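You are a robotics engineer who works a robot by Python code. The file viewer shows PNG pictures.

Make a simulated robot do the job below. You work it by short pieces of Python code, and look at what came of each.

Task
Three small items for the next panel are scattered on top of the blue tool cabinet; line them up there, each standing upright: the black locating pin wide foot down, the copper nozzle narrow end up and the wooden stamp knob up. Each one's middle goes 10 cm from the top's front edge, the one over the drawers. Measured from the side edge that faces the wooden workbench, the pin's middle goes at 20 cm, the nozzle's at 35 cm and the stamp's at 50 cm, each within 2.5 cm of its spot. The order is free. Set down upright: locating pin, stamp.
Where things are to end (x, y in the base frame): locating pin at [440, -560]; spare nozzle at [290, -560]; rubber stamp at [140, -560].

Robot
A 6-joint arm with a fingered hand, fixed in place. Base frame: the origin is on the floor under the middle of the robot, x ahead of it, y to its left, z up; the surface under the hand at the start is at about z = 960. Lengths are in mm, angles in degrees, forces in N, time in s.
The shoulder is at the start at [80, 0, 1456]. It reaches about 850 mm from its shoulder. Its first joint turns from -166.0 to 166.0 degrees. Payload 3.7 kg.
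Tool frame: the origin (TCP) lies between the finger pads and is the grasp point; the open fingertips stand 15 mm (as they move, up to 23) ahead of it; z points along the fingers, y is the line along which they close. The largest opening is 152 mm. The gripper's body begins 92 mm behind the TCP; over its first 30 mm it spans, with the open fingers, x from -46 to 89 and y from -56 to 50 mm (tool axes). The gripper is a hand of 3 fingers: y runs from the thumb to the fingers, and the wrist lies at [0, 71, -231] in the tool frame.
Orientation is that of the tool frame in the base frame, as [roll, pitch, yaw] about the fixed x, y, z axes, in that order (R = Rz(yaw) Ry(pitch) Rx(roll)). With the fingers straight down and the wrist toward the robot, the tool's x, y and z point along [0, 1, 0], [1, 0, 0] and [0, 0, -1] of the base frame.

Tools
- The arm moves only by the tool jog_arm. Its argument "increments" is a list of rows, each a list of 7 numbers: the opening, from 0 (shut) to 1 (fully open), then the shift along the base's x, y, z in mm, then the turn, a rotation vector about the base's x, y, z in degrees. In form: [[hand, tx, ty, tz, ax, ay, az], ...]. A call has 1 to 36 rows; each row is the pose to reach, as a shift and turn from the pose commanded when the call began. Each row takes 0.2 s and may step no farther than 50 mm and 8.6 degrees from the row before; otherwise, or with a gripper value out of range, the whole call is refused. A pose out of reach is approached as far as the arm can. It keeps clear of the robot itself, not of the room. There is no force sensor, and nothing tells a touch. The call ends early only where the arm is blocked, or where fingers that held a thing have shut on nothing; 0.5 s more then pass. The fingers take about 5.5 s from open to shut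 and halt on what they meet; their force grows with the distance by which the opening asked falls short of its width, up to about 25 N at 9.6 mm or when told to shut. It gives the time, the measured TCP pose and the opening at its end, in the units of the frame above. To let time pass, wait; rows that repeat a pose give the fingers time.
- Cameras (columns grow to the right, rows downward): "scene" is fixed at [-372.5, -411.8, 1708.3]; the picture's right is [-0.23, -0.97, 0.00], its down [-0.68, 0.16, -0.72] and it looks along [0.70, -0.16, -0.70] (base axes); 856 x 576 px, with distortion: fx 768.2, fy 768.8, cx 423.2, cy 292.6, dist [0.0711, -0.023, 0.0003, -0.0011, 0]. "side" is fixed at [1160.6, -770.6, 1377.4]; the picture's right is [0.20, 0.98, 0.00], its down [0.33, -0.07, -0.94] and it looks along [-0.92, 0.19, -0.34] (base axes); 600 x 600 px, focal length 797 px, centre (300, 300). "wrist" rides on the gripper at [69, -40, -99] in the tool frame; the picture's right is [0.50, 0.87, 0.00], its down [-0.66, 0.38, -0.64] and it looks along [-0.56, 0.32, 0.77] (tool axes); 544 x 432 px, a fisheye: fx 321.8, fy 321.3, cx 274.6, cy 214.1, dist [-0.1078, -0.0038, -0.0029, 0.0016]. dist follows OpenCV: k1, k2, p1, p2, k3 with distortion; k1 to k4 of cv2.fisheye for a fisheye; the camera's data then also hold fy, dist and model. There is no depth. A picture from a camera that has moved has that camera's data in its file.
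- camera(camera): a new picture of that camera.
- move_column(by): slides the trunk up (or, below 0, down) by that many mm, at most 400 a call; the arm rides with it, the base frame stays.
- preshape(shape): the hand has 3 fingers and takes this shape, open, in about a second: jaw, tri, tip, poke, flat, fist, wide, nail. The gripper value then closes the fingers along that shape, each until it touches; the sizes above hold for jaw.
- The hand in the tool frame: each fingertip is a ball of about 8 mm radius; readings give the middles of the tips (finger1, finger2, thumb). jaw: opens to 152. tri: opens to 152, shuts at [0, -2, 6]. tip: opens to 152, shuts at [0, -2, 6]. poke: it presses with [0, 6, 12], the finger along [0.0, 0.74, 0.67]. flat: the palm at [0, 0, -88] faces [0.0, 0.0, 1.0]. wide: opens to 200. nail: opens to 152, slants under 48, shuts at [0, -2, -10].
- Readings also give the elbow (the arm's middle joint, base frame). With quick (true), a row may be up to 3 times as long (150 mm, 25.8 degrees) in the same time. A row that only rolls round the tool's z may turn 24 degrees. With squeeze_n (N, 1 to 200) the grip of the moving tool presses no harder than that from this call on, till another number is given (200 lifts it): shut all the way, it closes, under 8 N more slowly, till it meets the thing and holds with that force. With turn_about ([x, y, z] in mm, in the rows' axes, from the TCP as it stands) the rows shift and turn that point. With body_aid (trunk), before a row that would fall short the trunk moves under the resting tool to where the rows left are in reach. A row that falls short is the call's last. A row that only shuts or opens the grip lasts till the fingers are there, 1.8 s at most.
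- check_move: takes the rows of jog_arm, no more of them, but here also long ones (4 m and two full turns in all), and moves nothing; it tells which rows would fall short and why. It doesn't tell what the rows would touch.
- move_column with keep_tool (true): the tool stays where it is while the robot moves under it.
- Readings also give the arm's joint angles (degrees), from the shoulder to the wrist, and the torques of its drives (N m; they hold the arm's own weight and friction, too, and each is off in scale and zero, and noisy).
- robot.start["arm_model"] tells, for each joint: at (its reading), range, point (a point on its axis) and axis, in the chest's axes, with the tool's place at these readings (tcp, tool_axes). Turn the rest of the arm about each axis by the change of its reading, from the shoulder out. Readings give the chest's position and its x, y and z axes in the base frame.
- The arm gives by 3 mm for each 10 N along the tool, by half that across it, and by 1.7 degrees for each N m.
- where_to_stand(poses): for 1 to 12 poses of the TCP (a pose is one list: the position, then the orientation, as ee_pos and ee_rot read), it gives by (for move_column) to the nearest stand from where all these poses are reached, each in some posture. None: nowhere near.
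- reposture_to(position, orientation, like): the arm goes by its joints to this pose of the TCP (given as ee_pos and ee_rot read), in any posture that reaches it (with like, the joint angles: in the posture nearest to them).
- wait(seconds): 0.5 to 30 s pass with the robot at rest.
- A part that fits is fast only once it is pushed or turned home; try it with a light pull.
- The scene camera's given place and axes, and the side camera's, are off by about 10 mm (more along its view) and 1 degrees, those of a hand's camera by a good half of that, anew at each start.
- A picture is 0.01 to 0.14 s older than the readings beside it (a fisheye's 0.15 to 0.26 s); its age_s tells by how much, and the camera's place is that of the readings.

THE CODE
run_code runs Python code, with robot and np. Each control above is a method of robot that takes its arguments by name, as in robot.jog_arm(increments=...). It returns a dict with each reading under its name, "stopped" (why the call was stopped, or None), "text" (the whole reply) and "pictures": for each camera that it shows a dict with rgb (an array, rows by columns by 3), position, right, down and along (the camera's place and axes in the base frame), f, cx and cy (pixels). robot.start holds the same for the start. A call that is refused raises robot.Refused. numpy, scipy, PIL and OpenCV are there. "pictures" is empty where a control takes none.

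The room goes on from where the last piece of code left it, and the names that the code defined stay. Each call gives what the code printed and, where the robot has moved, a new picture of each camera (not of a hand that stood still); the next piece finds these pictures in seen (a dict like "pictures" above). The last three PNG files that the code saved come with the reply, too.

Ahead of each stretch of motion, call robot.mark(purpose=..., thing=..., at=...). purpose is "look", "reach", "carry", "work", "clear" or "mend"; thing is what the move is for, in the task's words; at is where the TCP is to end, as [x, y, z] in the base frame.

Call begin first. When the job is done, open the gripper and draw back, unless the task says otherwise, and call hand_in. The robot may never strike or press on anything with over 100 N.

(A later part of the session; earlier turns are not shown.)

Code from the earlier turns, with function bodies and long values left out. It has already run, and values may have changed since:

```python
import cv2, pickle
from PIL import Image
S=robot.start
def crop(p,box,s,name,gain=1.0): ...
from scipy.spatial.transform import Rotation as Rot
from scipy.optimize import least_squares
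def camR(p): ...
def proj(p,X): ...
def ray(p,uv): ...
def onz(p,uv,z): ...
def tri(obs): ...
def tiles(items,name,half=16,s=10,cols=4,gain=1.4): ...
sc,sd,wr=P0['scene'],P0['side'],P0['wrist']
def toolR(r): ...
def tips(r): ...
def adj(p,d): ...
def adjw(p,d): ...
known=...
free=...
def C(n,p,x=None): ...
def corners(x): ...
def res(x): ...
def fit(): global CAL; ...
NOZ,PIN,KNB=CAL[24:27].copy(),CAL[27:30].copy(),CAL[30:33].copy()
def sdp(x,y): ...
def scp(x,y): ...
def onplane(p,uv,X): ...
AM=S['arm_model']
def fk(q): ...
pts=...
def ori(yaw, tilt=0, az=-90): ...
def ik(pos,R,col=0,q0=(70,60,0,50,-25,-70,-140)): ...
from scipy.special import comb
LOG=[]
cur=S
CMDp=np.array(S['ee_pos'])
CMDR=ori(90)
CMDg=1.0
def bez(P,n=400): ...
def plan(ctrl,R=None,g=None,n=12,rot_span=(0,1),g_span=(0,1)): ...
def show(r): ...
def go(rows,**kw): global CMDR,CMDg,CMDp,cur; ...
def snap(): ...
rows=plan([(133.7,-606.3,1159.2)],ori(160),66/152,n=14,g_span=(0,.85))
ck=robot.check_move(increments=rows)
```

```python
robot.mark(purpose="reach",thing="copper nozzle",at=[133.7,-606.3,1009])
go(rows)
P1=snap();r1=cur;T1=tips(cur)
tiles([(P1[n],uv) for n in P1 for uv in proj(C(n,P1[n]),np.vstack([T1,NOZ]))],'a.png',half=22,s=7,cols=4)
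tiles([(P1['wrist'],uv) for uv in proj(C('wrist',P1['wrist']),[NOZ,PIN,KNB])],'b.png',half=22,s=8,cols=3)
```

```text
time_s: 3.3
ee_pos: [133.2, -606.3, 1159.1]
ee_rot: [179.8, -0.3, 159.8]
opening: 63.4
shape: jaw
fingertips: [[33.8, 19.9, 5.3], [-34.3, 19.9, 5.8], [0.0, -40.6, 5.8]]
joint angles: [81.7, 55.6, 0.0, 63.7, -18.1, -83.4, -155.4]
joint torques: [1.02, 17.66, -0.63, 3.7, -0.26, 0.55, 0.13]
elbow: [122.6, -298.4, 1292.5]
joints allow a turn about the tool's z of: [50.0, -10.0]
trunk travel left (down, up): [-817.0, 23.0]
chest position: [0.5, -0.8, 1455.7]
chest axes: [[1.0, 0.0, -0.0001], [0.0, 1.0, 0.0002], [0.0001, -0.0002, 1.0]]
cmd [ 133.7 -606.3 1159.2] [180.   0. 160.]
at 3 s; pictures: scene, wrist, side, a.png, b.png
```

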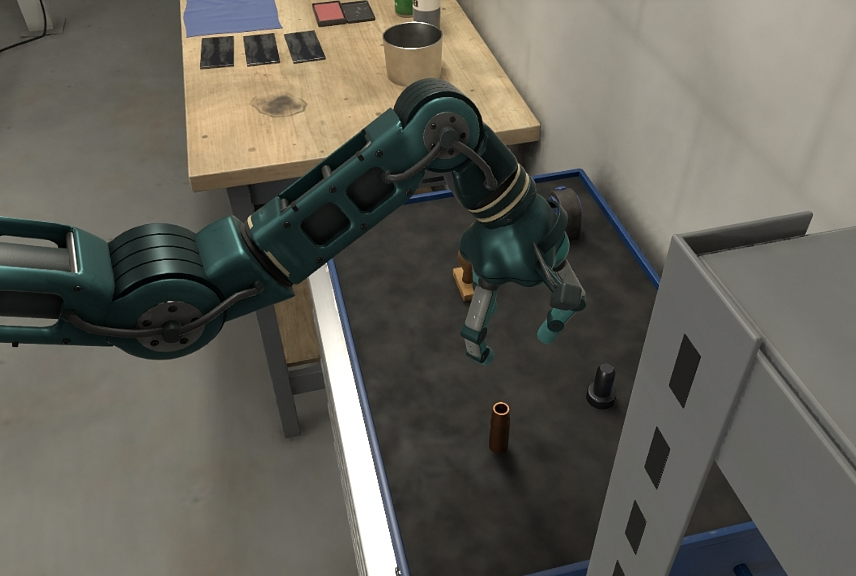

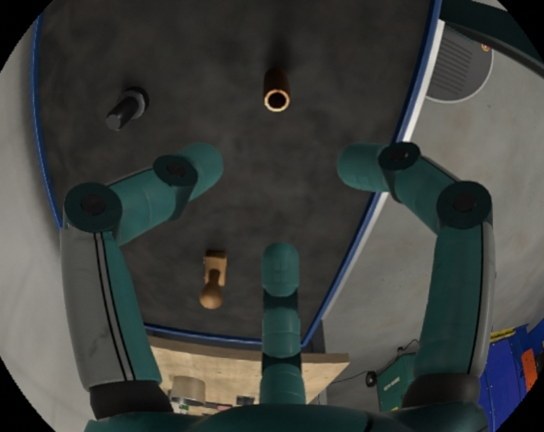

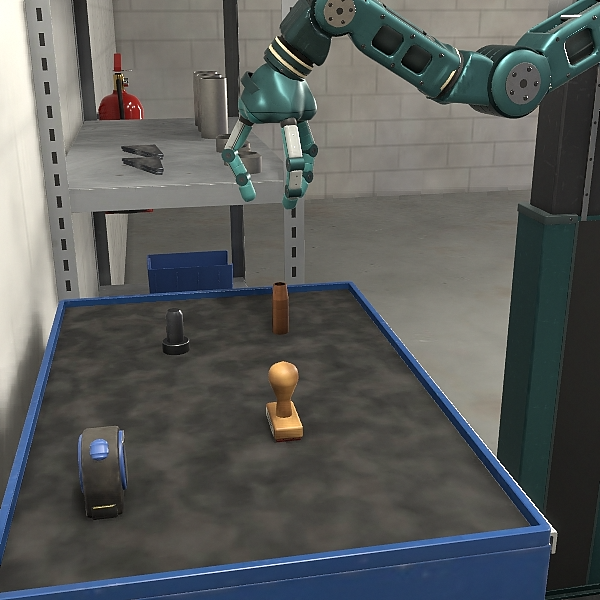

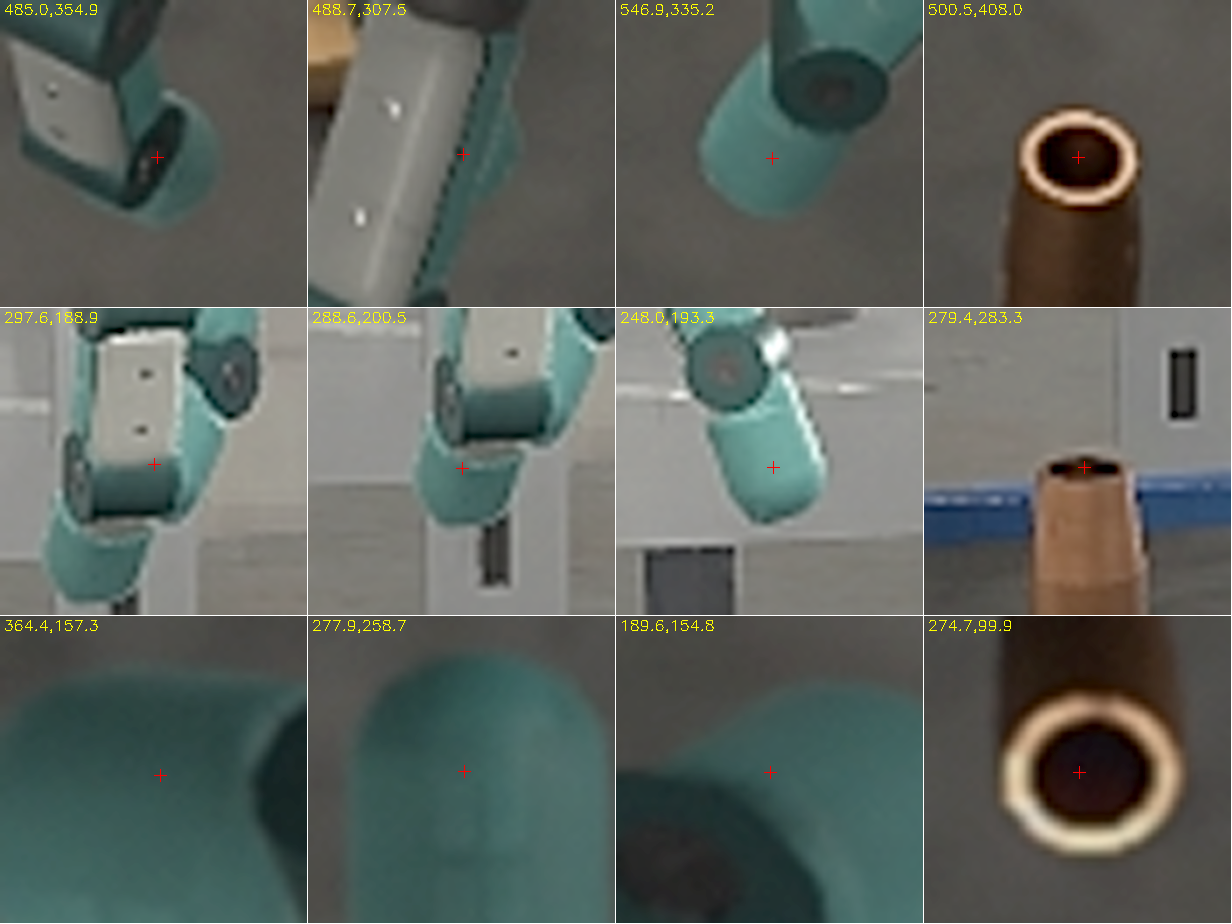

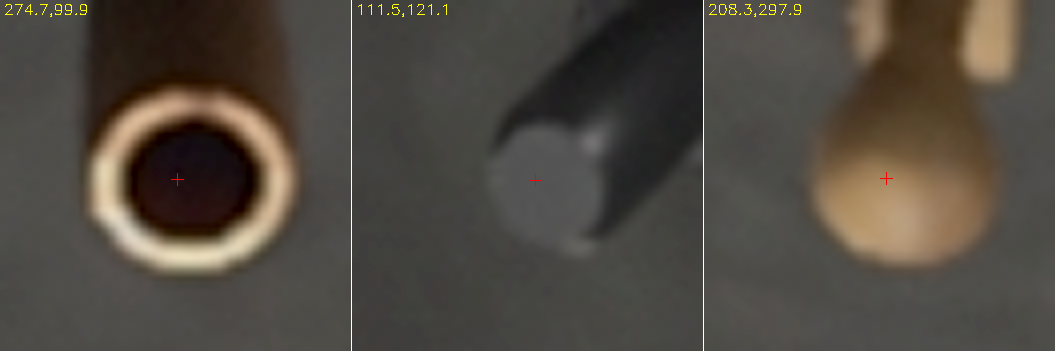

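```python
w1=P1['wrist']
free['noz'].append(('wrist',w1,(276.7,100.0)));free['pin'].append(('wrist',w1,(112.8,121.7)));free['knob'].append(('wrist',w1,(210.7,297.9)))
known+=[('scene',sc,T1[2],(546.1,334.4),1),('side',sd,T1[2],(248.2,193.5),1),('side',sd,T1[1],(289.3,201),1)]
fit();NOZ,PIN,KNB=CAL[24:27].copy(),CAL[27:30].copy(),CAL[30:33].copy()
def column(by):
    global cur,CMDp
    z0=cur['chest position'][2]
    cur=robot.move_column(by=by);CMDp=CMDp+[0,0,by];print(cur['text']);print('cmd',CMDp)
if np.linalg.norm(NOZ[:2]-np.array(cur['ee_pos'][:2]))<6:
    column(-150)
    P2=snap();r2=cur;T2=tips(cur);print(T2,T2.mean(0))
    crop(P2['side'],(220,240,340,350),8,'a.png',1.3)
    crop(P2['scene'],(430,340,560,470),7,'b.png',1.3)
    print(proj(C('wrist',P2['wrist']),NOZ))
```

```text
[[  -4.04    3.91   11.63    0.96   -1.03   -0.48]
 [ -13.31    1.46   -4.59   -0.14    0.13    0.65]
 [  -3.02   -0.41   -4.83    0.21    0.04    0.4 ]
 [ 625.8  -465.97  968.72  657.07  440.37    0.  ]]
[-0.18  0.05  0.16  0.32  0.08 -0.99  0.34  0.63 -0.1   0.21  0.05 -0.23  0.92  0.56 -0.45 -0.77  0.03  0.78  0.63  0.46 -0.33  0.09 -0.76 -0.27
 -0.19  0.3  -0.06 -0.06  0.42 -0.23  0.45  0.39 -0.13  0.16  0.12 -0.05  0.22 -0.31 -0.33  0.09  0.12 -0.14 -0.29 -0.07 -0.19  0.06  0.28 -0.04
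  0.45  0.85  0.06 -0.66 -0.25 -0.13  0.2  -0.16  0.06 -0.53 -0.94  0.09]
noz [ 132.47 -605.74 1030.91] [0.82 0.63 1.11]
pin [ 169.61 -750.42 1016.71] [0.92 0.81 1.09]
knob [ 405.22 -646.98 1022.39] [1.14 0.93 1.01]
time_s: 5.6
ee_pos: [132.5, -606.5, 1009.7]
ee_rot: [179.9, -0.3, 159.7]
opening: 65.0
shape: jaw
fingertips: [[36.1, 20.3, 6.8], [-34.9, 19.6, 6.1], [-0.3, -41.1, 5.8]]
joint angles: [81.8, 55.8, 0.0, 63.7, -18.1, -83.5, -155.4]
joint torques: [-0.47, 15.52, -0.27, 4.67, -0.4, 0.59, 0.02]
elbow: [124.2, -298.7, 1142.7]
trunk travel left (down, up): [-667.0, 173.0]
chest position: [0.1, -0.2, 1306.0]
chest axes: [[1.0, 0.0, 0.0001], [0.0, 1.0, 0.0], [-0.0001, 0.0, 1.0]]
cmd [ 133.7 -606.3 1009.2]
[[ 105.66 -574.91 1003.12]
 [ 172.01 -600.2  1003.45]
 [ 118.5  -645.13 1003.83]] [ 132.05 -606.75 1003.47]
[[286.28 241.25]]
at 6 s; pictures: scene, wrist, side, a.png, b.png
```

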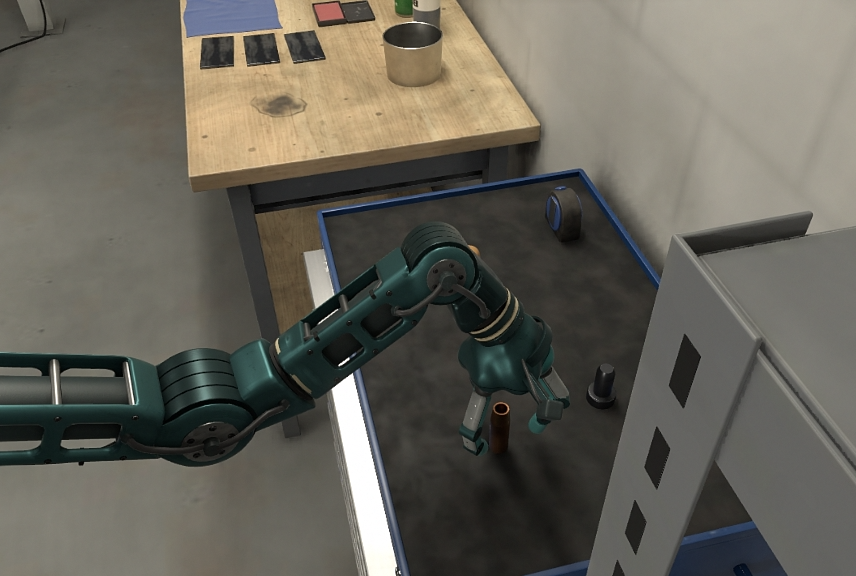

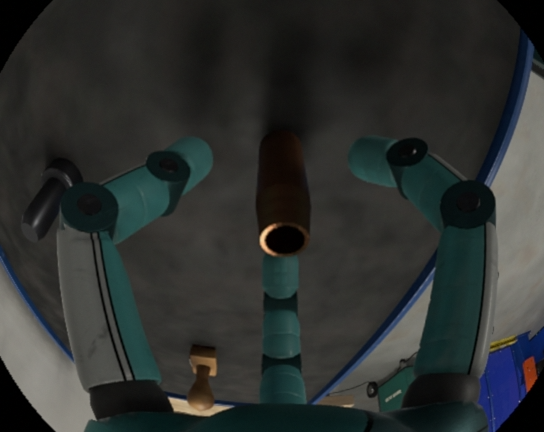

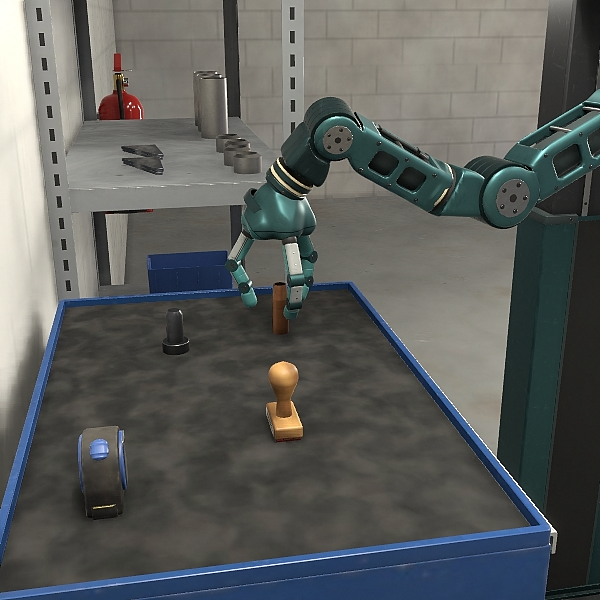

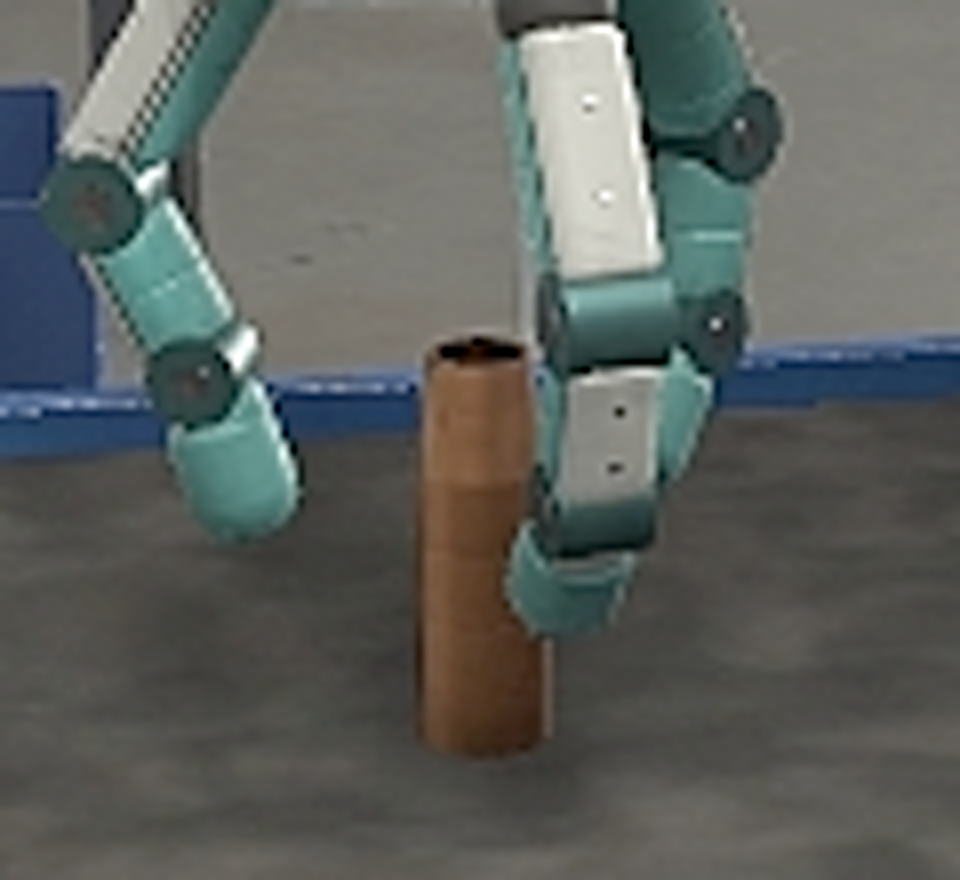

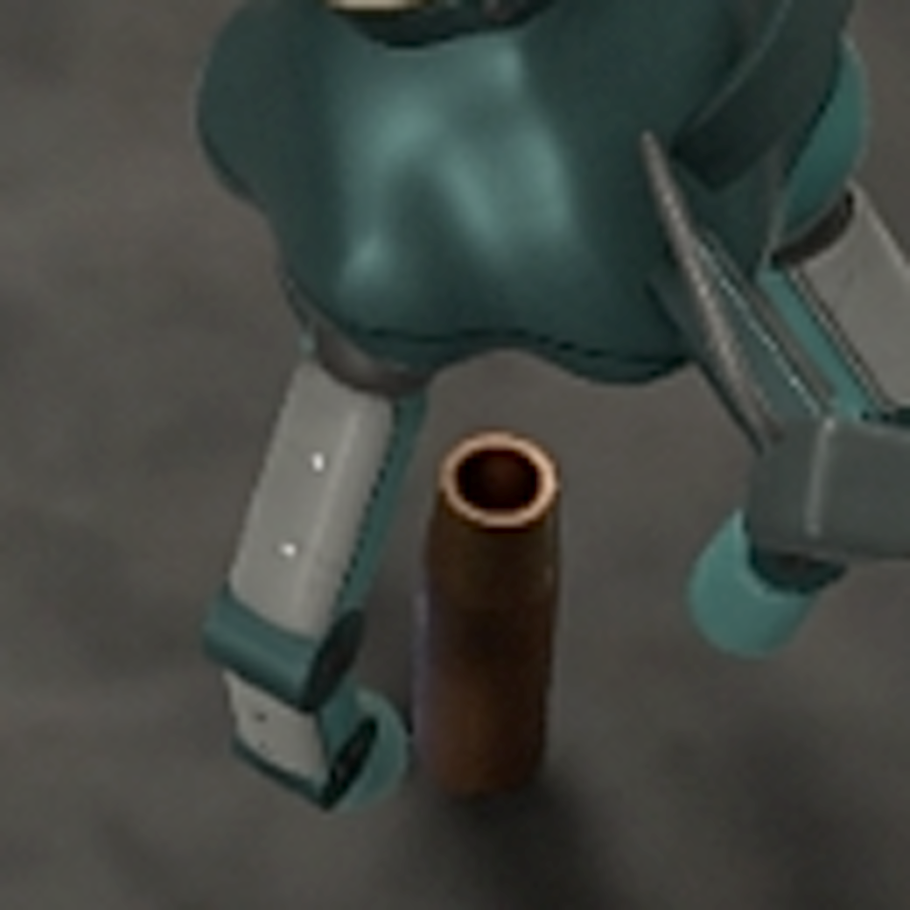

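```python
go([[0,0,0,0,0,0,0]],squeeze_n=12)
P3=snap();r3=cur;T3=tips(cur);print(T3,T3.mean(0))
crop(P3['side'],(220,240,340,350),8,'a.png',1.3)
crop(P3['scene'],(430,340,560,470),7,'b.png',1.3)
```

```text
time_s: 8.0
ee_pos: [133.4, -607.3, 1009.1]
ee_rot: [179.8, -0.3, 159.8]
opening: 14.8
shape: jaw
fingertips: [[13.4, 8.7, 6.0], [-15.4, 8.6, 5.7], [-0.5, -12.9, 5.7]]
joint angles: [81.7, 55.7, 0.0, 63.7, -18.1, -83.5, -155.4]
joint torques: [0.35, 16.7, -0.33, 4.57, -0.32, 0.64, 0.03]
elbow: [124.2, -298.7, 1142.7]
joints allow a turn about the tool's z of: [50.0, -10.0]
trunk travel left (down, up): [-667.0, 173.0]
chest position: [0.4, -0.6, 1305.9]
chest axes: [[1.0, 0.0, -0.0001], [0.0, 1.0, 0.0004], [0.0001, -0.0004, 1.0]]
cmd [ 133.7 -606.3 1009.2] [180.   0. 160.]
[[ 123.81 -594.48 1003.2 ]
 [ 150.8  -604.52 1003.35]
 [ 129.39 -619.55 1003.35]] [ 134.67 -606.18 1003.3 ]
at 8 s; pictures: scene, wrist, side, a.png, b.png
```

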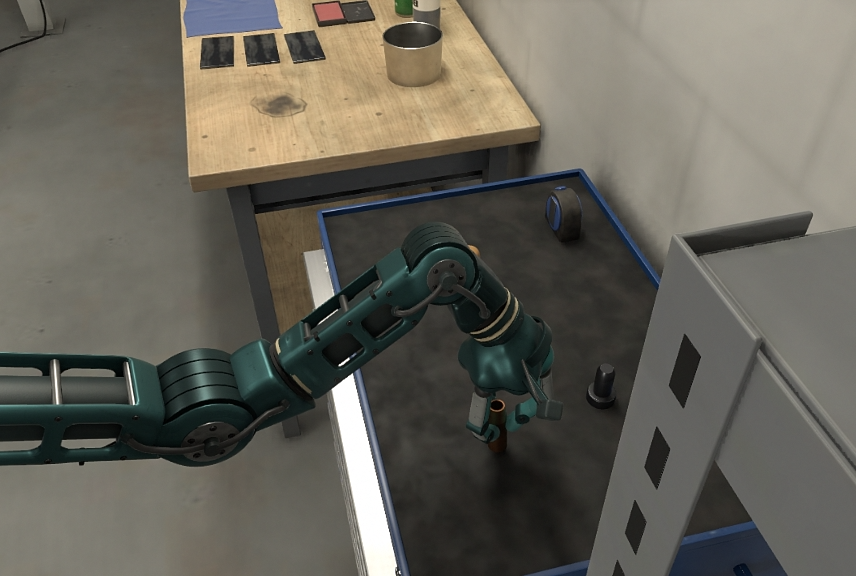

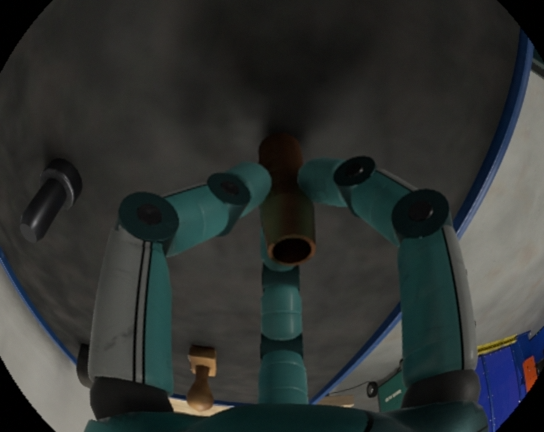

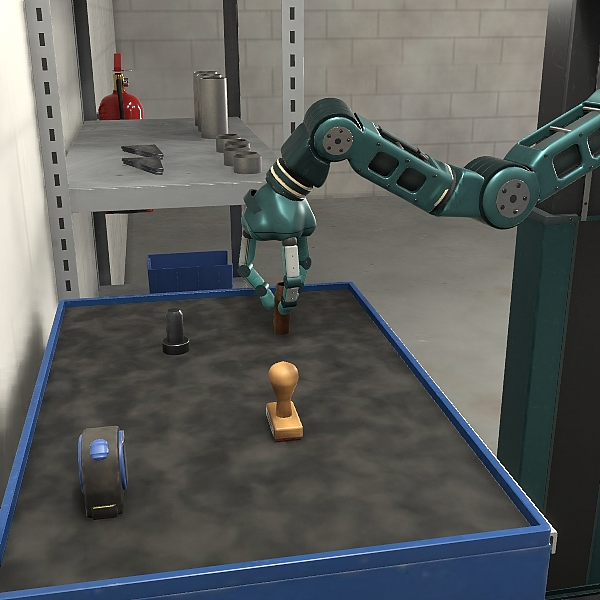

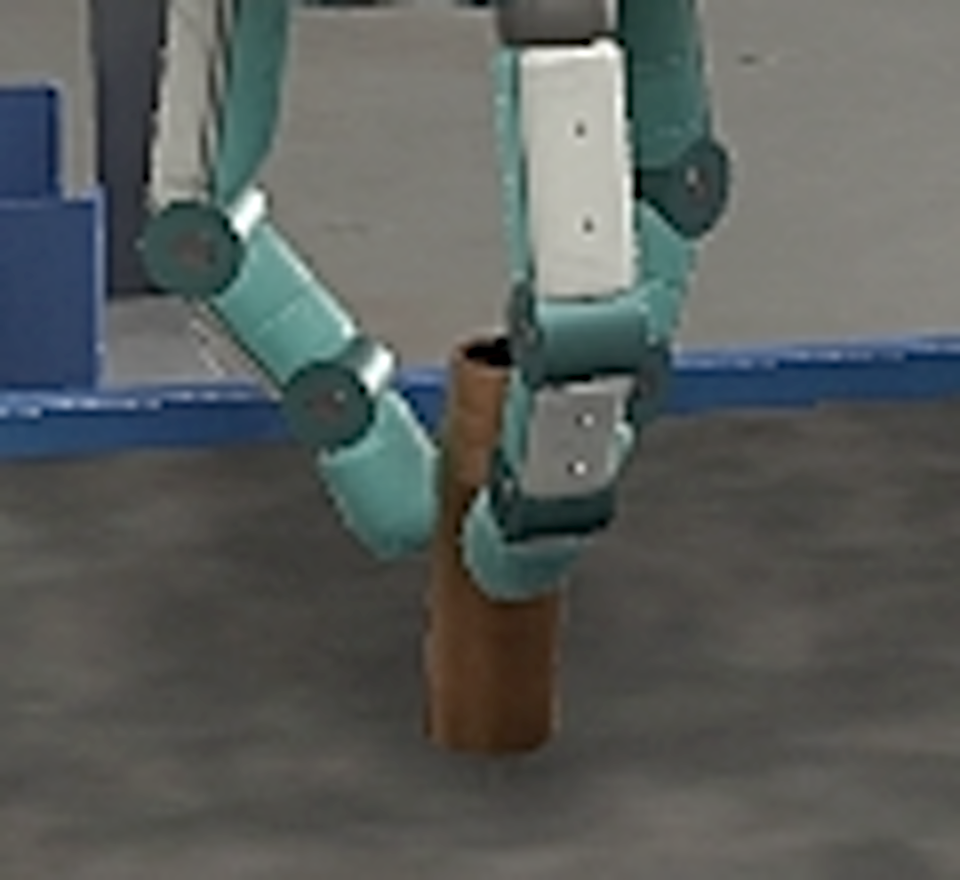

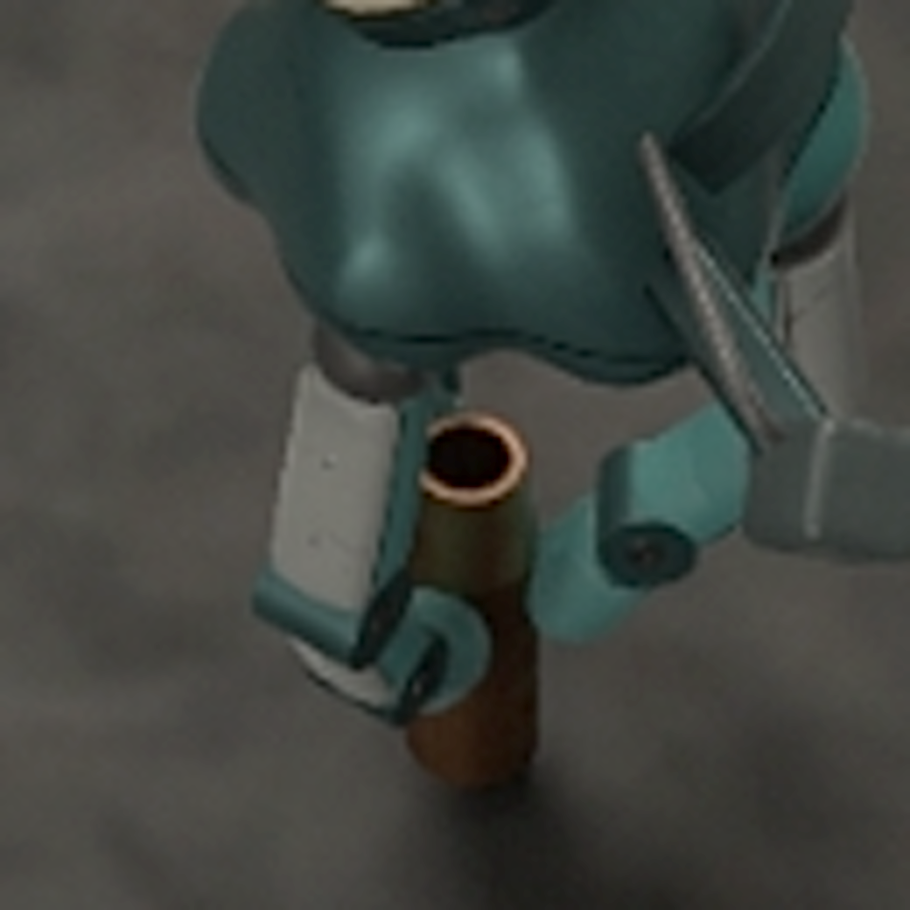

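```python
print(tri([(C('scene',sc),(430+468/7-.5,340+458/7-.5)),(C('wrist',P3['wrist']),(291,250))]))
robot.mark(purpose="carry",thing="copper nozzle",at=[289,-561,1009])
tg=np.array([289,-561,1019.])
rows=plan([CMDp+[0,0,45],tg+[0,0,35],tg],n=12)
go(rows)
P4=snap();r4=cur
def around(P,X,names=('a.png','b.png','c.png'),half=(55,55,90),s=(8,8,5),draw=None):
    out={}
    for n,f,h,k in zip(('scene','side','wrist'),names,half,s):
        c=C(n,P[n]);u,v=np.round(proj(c,X)[0]).astype(int);x0=max(u-h,0);y0=max(v-h,0)
        im=np.ascontiguousarray(crop(P[n],(x0,y0,x0+2*h,y0+2*h),k,f,1.5));out[n]=(x0,y0,k)
        if draw is not None:
            for q in (proj(c,draw)-[x0,y0]+.5)*k:cv2.circle(im,(int(q[0]),int(q[1])),1,(255,255,0),-1)
            Image.fromarray(im).save(f)
    print(out);return out
O=around(P4,np.array(cur['ee_pos'])-[0,0,12])
```

```text
(array([ 139.23, -603.25, 1028.79]), [array([-0. ,  0.1]), array([-0.2,  0.3])])
time_s: 10.8
ee_pos: [288.9, -561.5, 1018.9]
ee_rot: [179.8, -0.4, 159.7]
opening: 15.6
shape: jaw
fingertips: [[14.1, 8.2, 5.0], [-15.4, 8.6, 5.7], [-0.5, -12.9, 5.7]]
joint angles: [64.7, 56.8, 0.0, 63.6, -27.4, -90.2, -142.1]
joint torques: [0.68, 17.88, -0.55, 4.37, -0.34, 0.49, 0.11]
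elbow: [210.7, -274.6, 1147.7]
joints allow a turn about the tool's z of: [50.0, -30.0]
trunk travel left (down, up): [-667.0, 173.0]
chest position: [0.3, -0.5, 1306.0]
chest axes: [[1.0, 0.0, 0.0], [0.0, 1.0, 0.0003], [0.0, -0.0003, 1.0]]
cmd [ 289. -561. 1019.] [180.   0. 160.]
{'scene': (np.int64(374), np.int64(278), 8), 'side': (np.int64(283), np.int64(285), 8), 'wrist': (np.int64(191), np.int64(96), 5)}
at 11 s; pictures: scene, wrist, side, a.png, b.png, c.png
```

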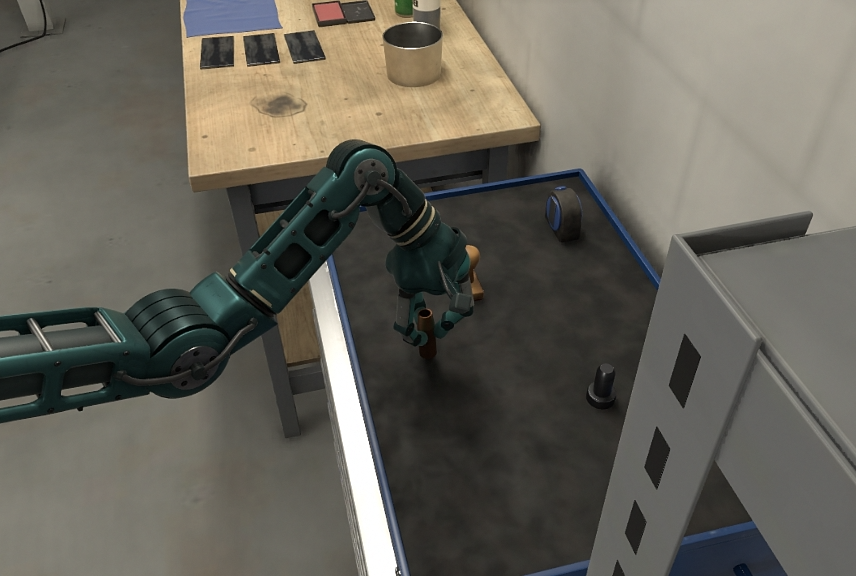

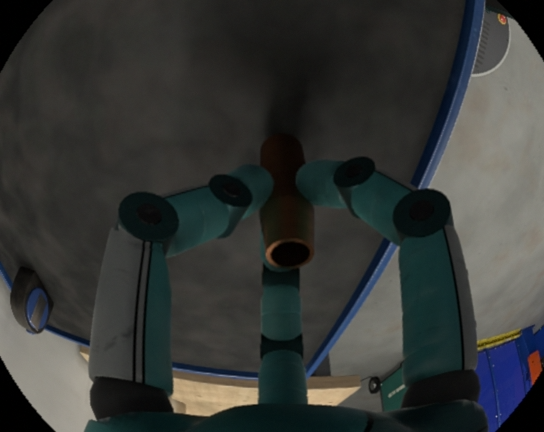

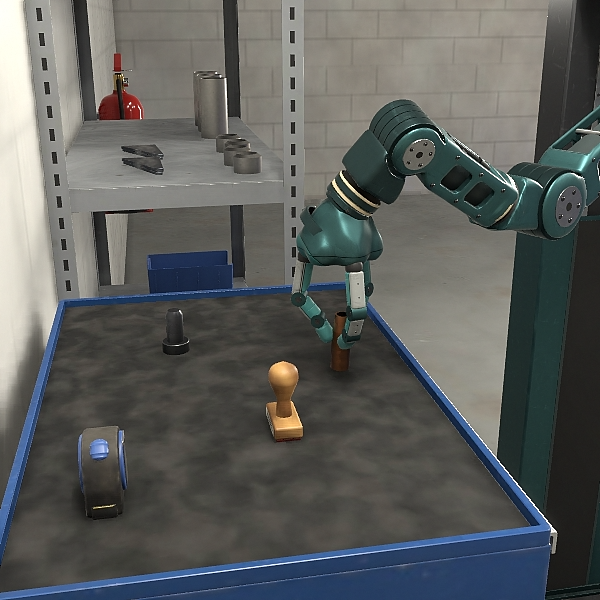

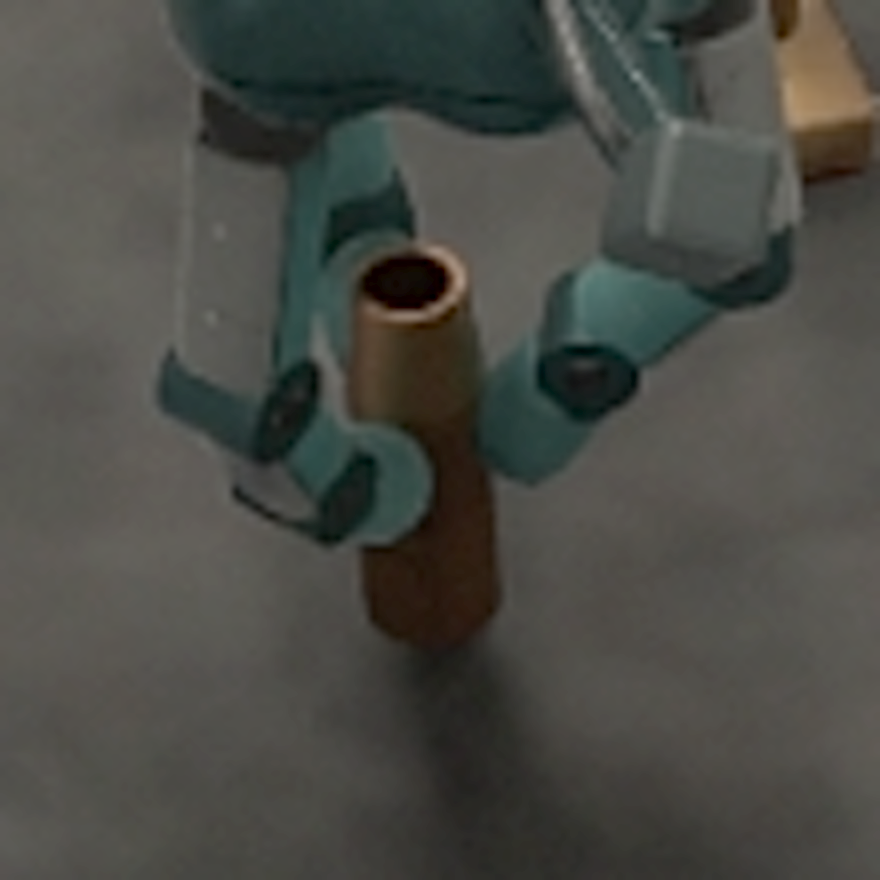

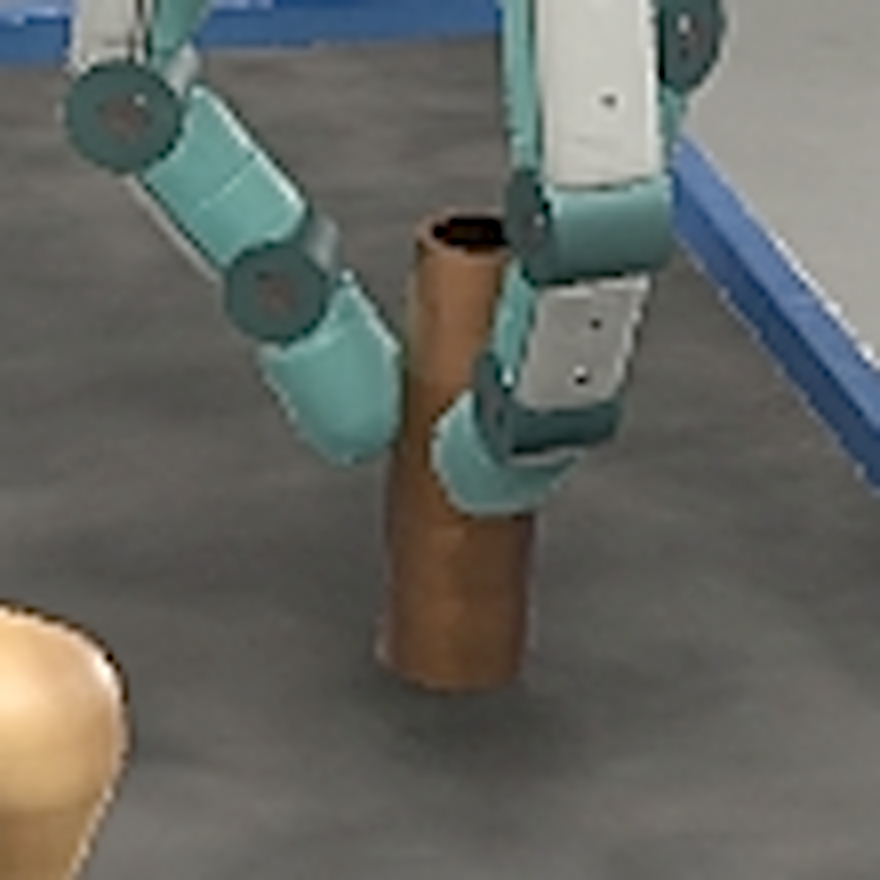

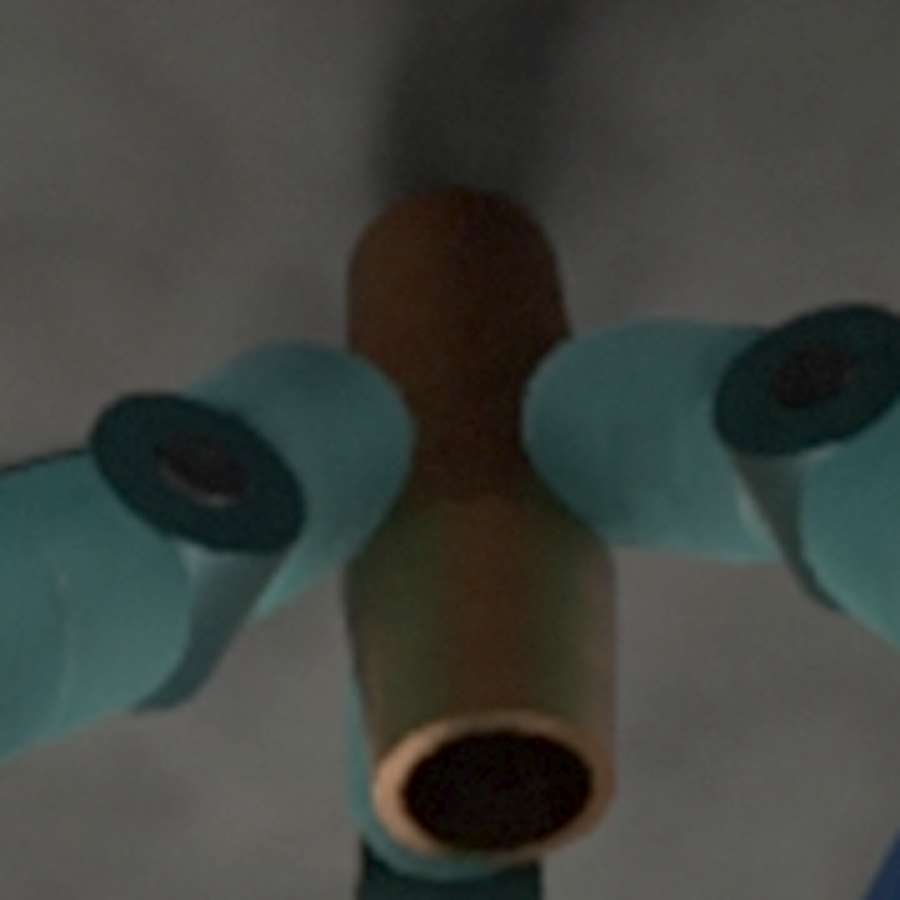

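```python
def px(O,n,x,y):x0,y0,k=O[n];return (x0+x/k-.5,y0+y/k-.5)
def triO(P,O,d):return tri([(C(n,P[n]),px(O,n,*a)) for n,a in d.items()])
top,e=triO(P4,O,{'scene':(410,282),'side':(474,233),'wrist':(494,787)});print(top,e)
bot,e=triO(P4,O,{'scene':(433,602),'side':(454,662),'wrist':(453,272)});print(bot,e)
ax=top-bot;print(np.linalg.norm(ax),np.degrees(np.arccos(ax[2]/np.linalg.norm(ax))))
def rings(b,a,prof,n=40):
    a=a/np.linalg.norm(a);u=np.cross(a,[1,0,0]);u/=np.linalg.norm(u);v=np.cross(a,u);t=np.linspace(0,2*np.pi,n,endpoint=False)[:,None]
    return np.vstack([b+h*a+r*(np.cos(t)*u+np.sin(t)*v) for h,r in prof])
NP=[(0,11.3),(48.5,11.3),(70.5,9.2)]
around(P4,np.array(cur['ee_pos'])-[0,0,12],draw=rings(bot,ax,NP))
```

```text
[ 292.32 -557.81 1041.93] [array([ 0.4, -0.9]), array([-0.1,  0.2]), array([ 2.4, -2.3])]
[ 288.95 -559.31  971.08] [array([ 0.2, -1. ]), array([-0.3,  0.4]), array([ 2. , -1.7])]
70.94671235736598 2.9763458565623333
{'scene': (np.int64(374), np.int64(278), 8), 'side': (np.int64(283), np.int64(285), 8), 'wrist': (np.int64(191), np.int64(96), 5)}
at 11 s; pictures: a.png, b.png, c.png
```

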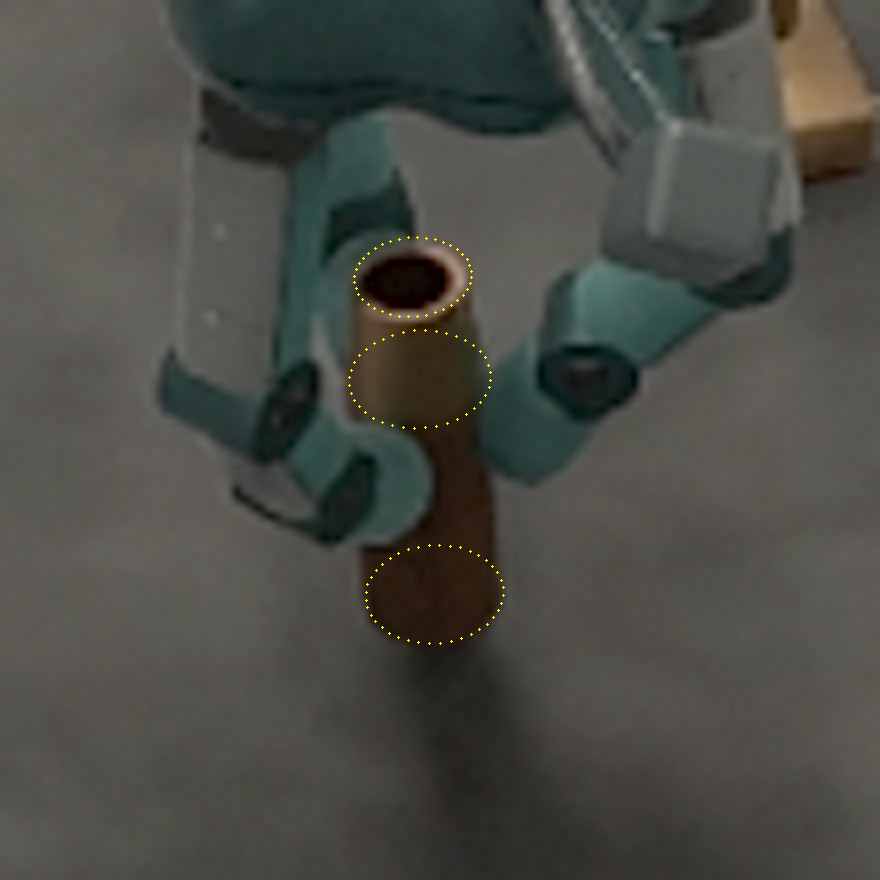

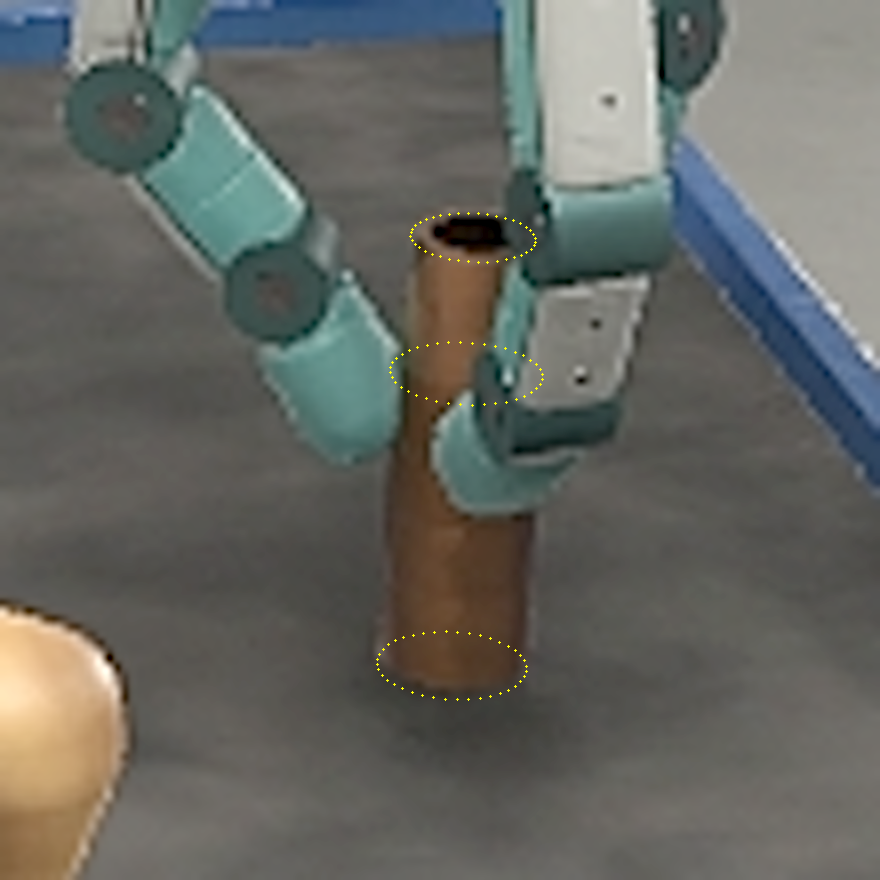

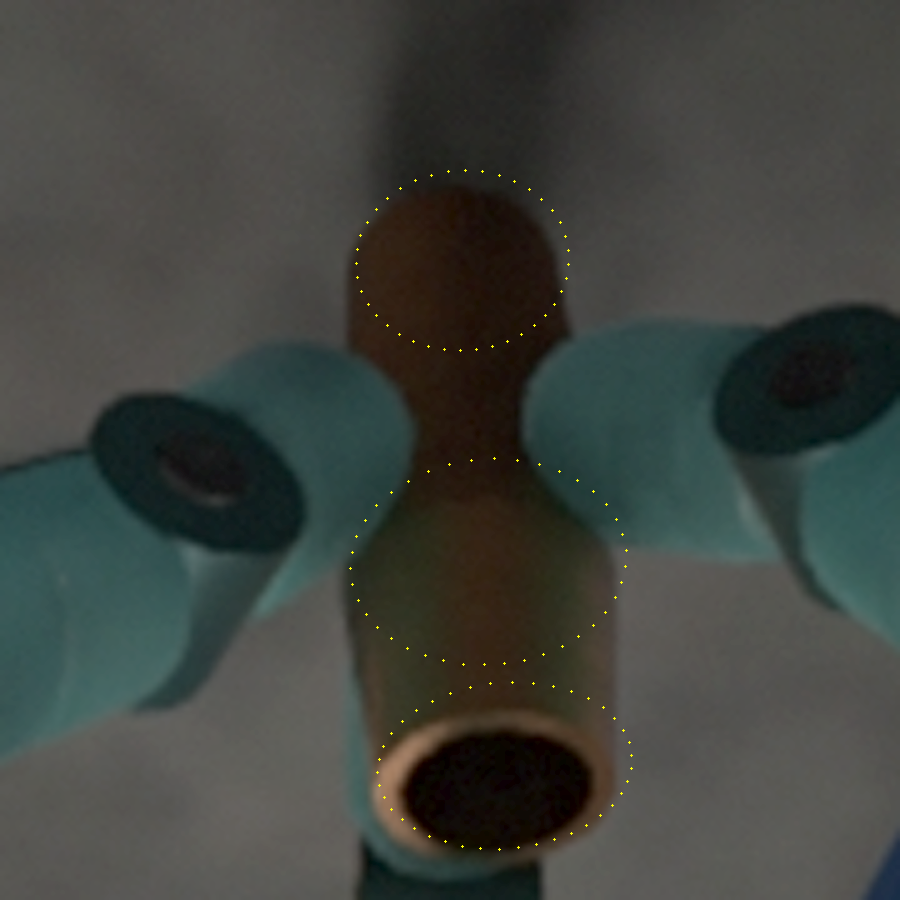

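```python
def upright(ax):
    a=ax/np.linalg.norm(ax);c=np.cross(a,[0,0,1]);return Rot.from_rotvec(c/np.linalg.norm(c)*np.arccos(a[2]))
Q=upright(ax)
tg=np.array([290,-560,960.1])+Q.apply(CMDp-bot);print(tg,Q.as_rotvec(degrees=True))
robot.mark(purpose="carry",thing="copper nozzle",at=list(map(float,tg)))
go(plan([tg+[0,0,5],tg],Q*CMDR,n=4,rot_span=(0,.75)))
P5=snap()
O=around(P5,np.array(cur['ee_pos'])-[0,0,12],draw=rings(np.array([290,-560,960.3]),np.array([0,0,1.]),NP))
```

```text
[ 287.78 -562.71 1007.92] [ 1.21 -2.72  0.  ]
time_s: 11.9
ee_pos: [288.9, -563.9, 1008.3]
ee_rot: [178.0, 2.2, 159.8]
opening: 15.6
shape: jaw
fingertips: [[14.1, 8.2, 5.0], [-15.4, 8.6, 5.7], [-0.5, -12.9, 5.7]]
joint angles: [66.1, 56.0, 0.0, 63.2, -24.1, -88.8, -141.4]
joint torques: [0.55, 18.18, -0.51, 3.36, -0.49, 0.46, 0.12]
elbow: [202.0, -275.9, 1145.8]
joints allow a turn about the tool's z of: [40.0, -30.0]
trunk travel left (down, up): [-667.0, 173.0]
chest position: [0.3, -0.3, 1306.0]
chest axes: [[1.0, 0.0, 0.0], [0.0, 1.0, 0.0002], [0.0, -0.0002, 1.0]]
cmd [ 287.78 -562.71 1007.92] [177.93   2.14 159.96]
{'scene': (np.int64(376), np.int64(283), 8), 'side': (np.int64(281), np.int64(294), 8), 'wrist': (np.int64(186), np.int64(101), 5)}
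at 12 s; pictures: scene, wrist, side, a.png, b.png, c.png
```

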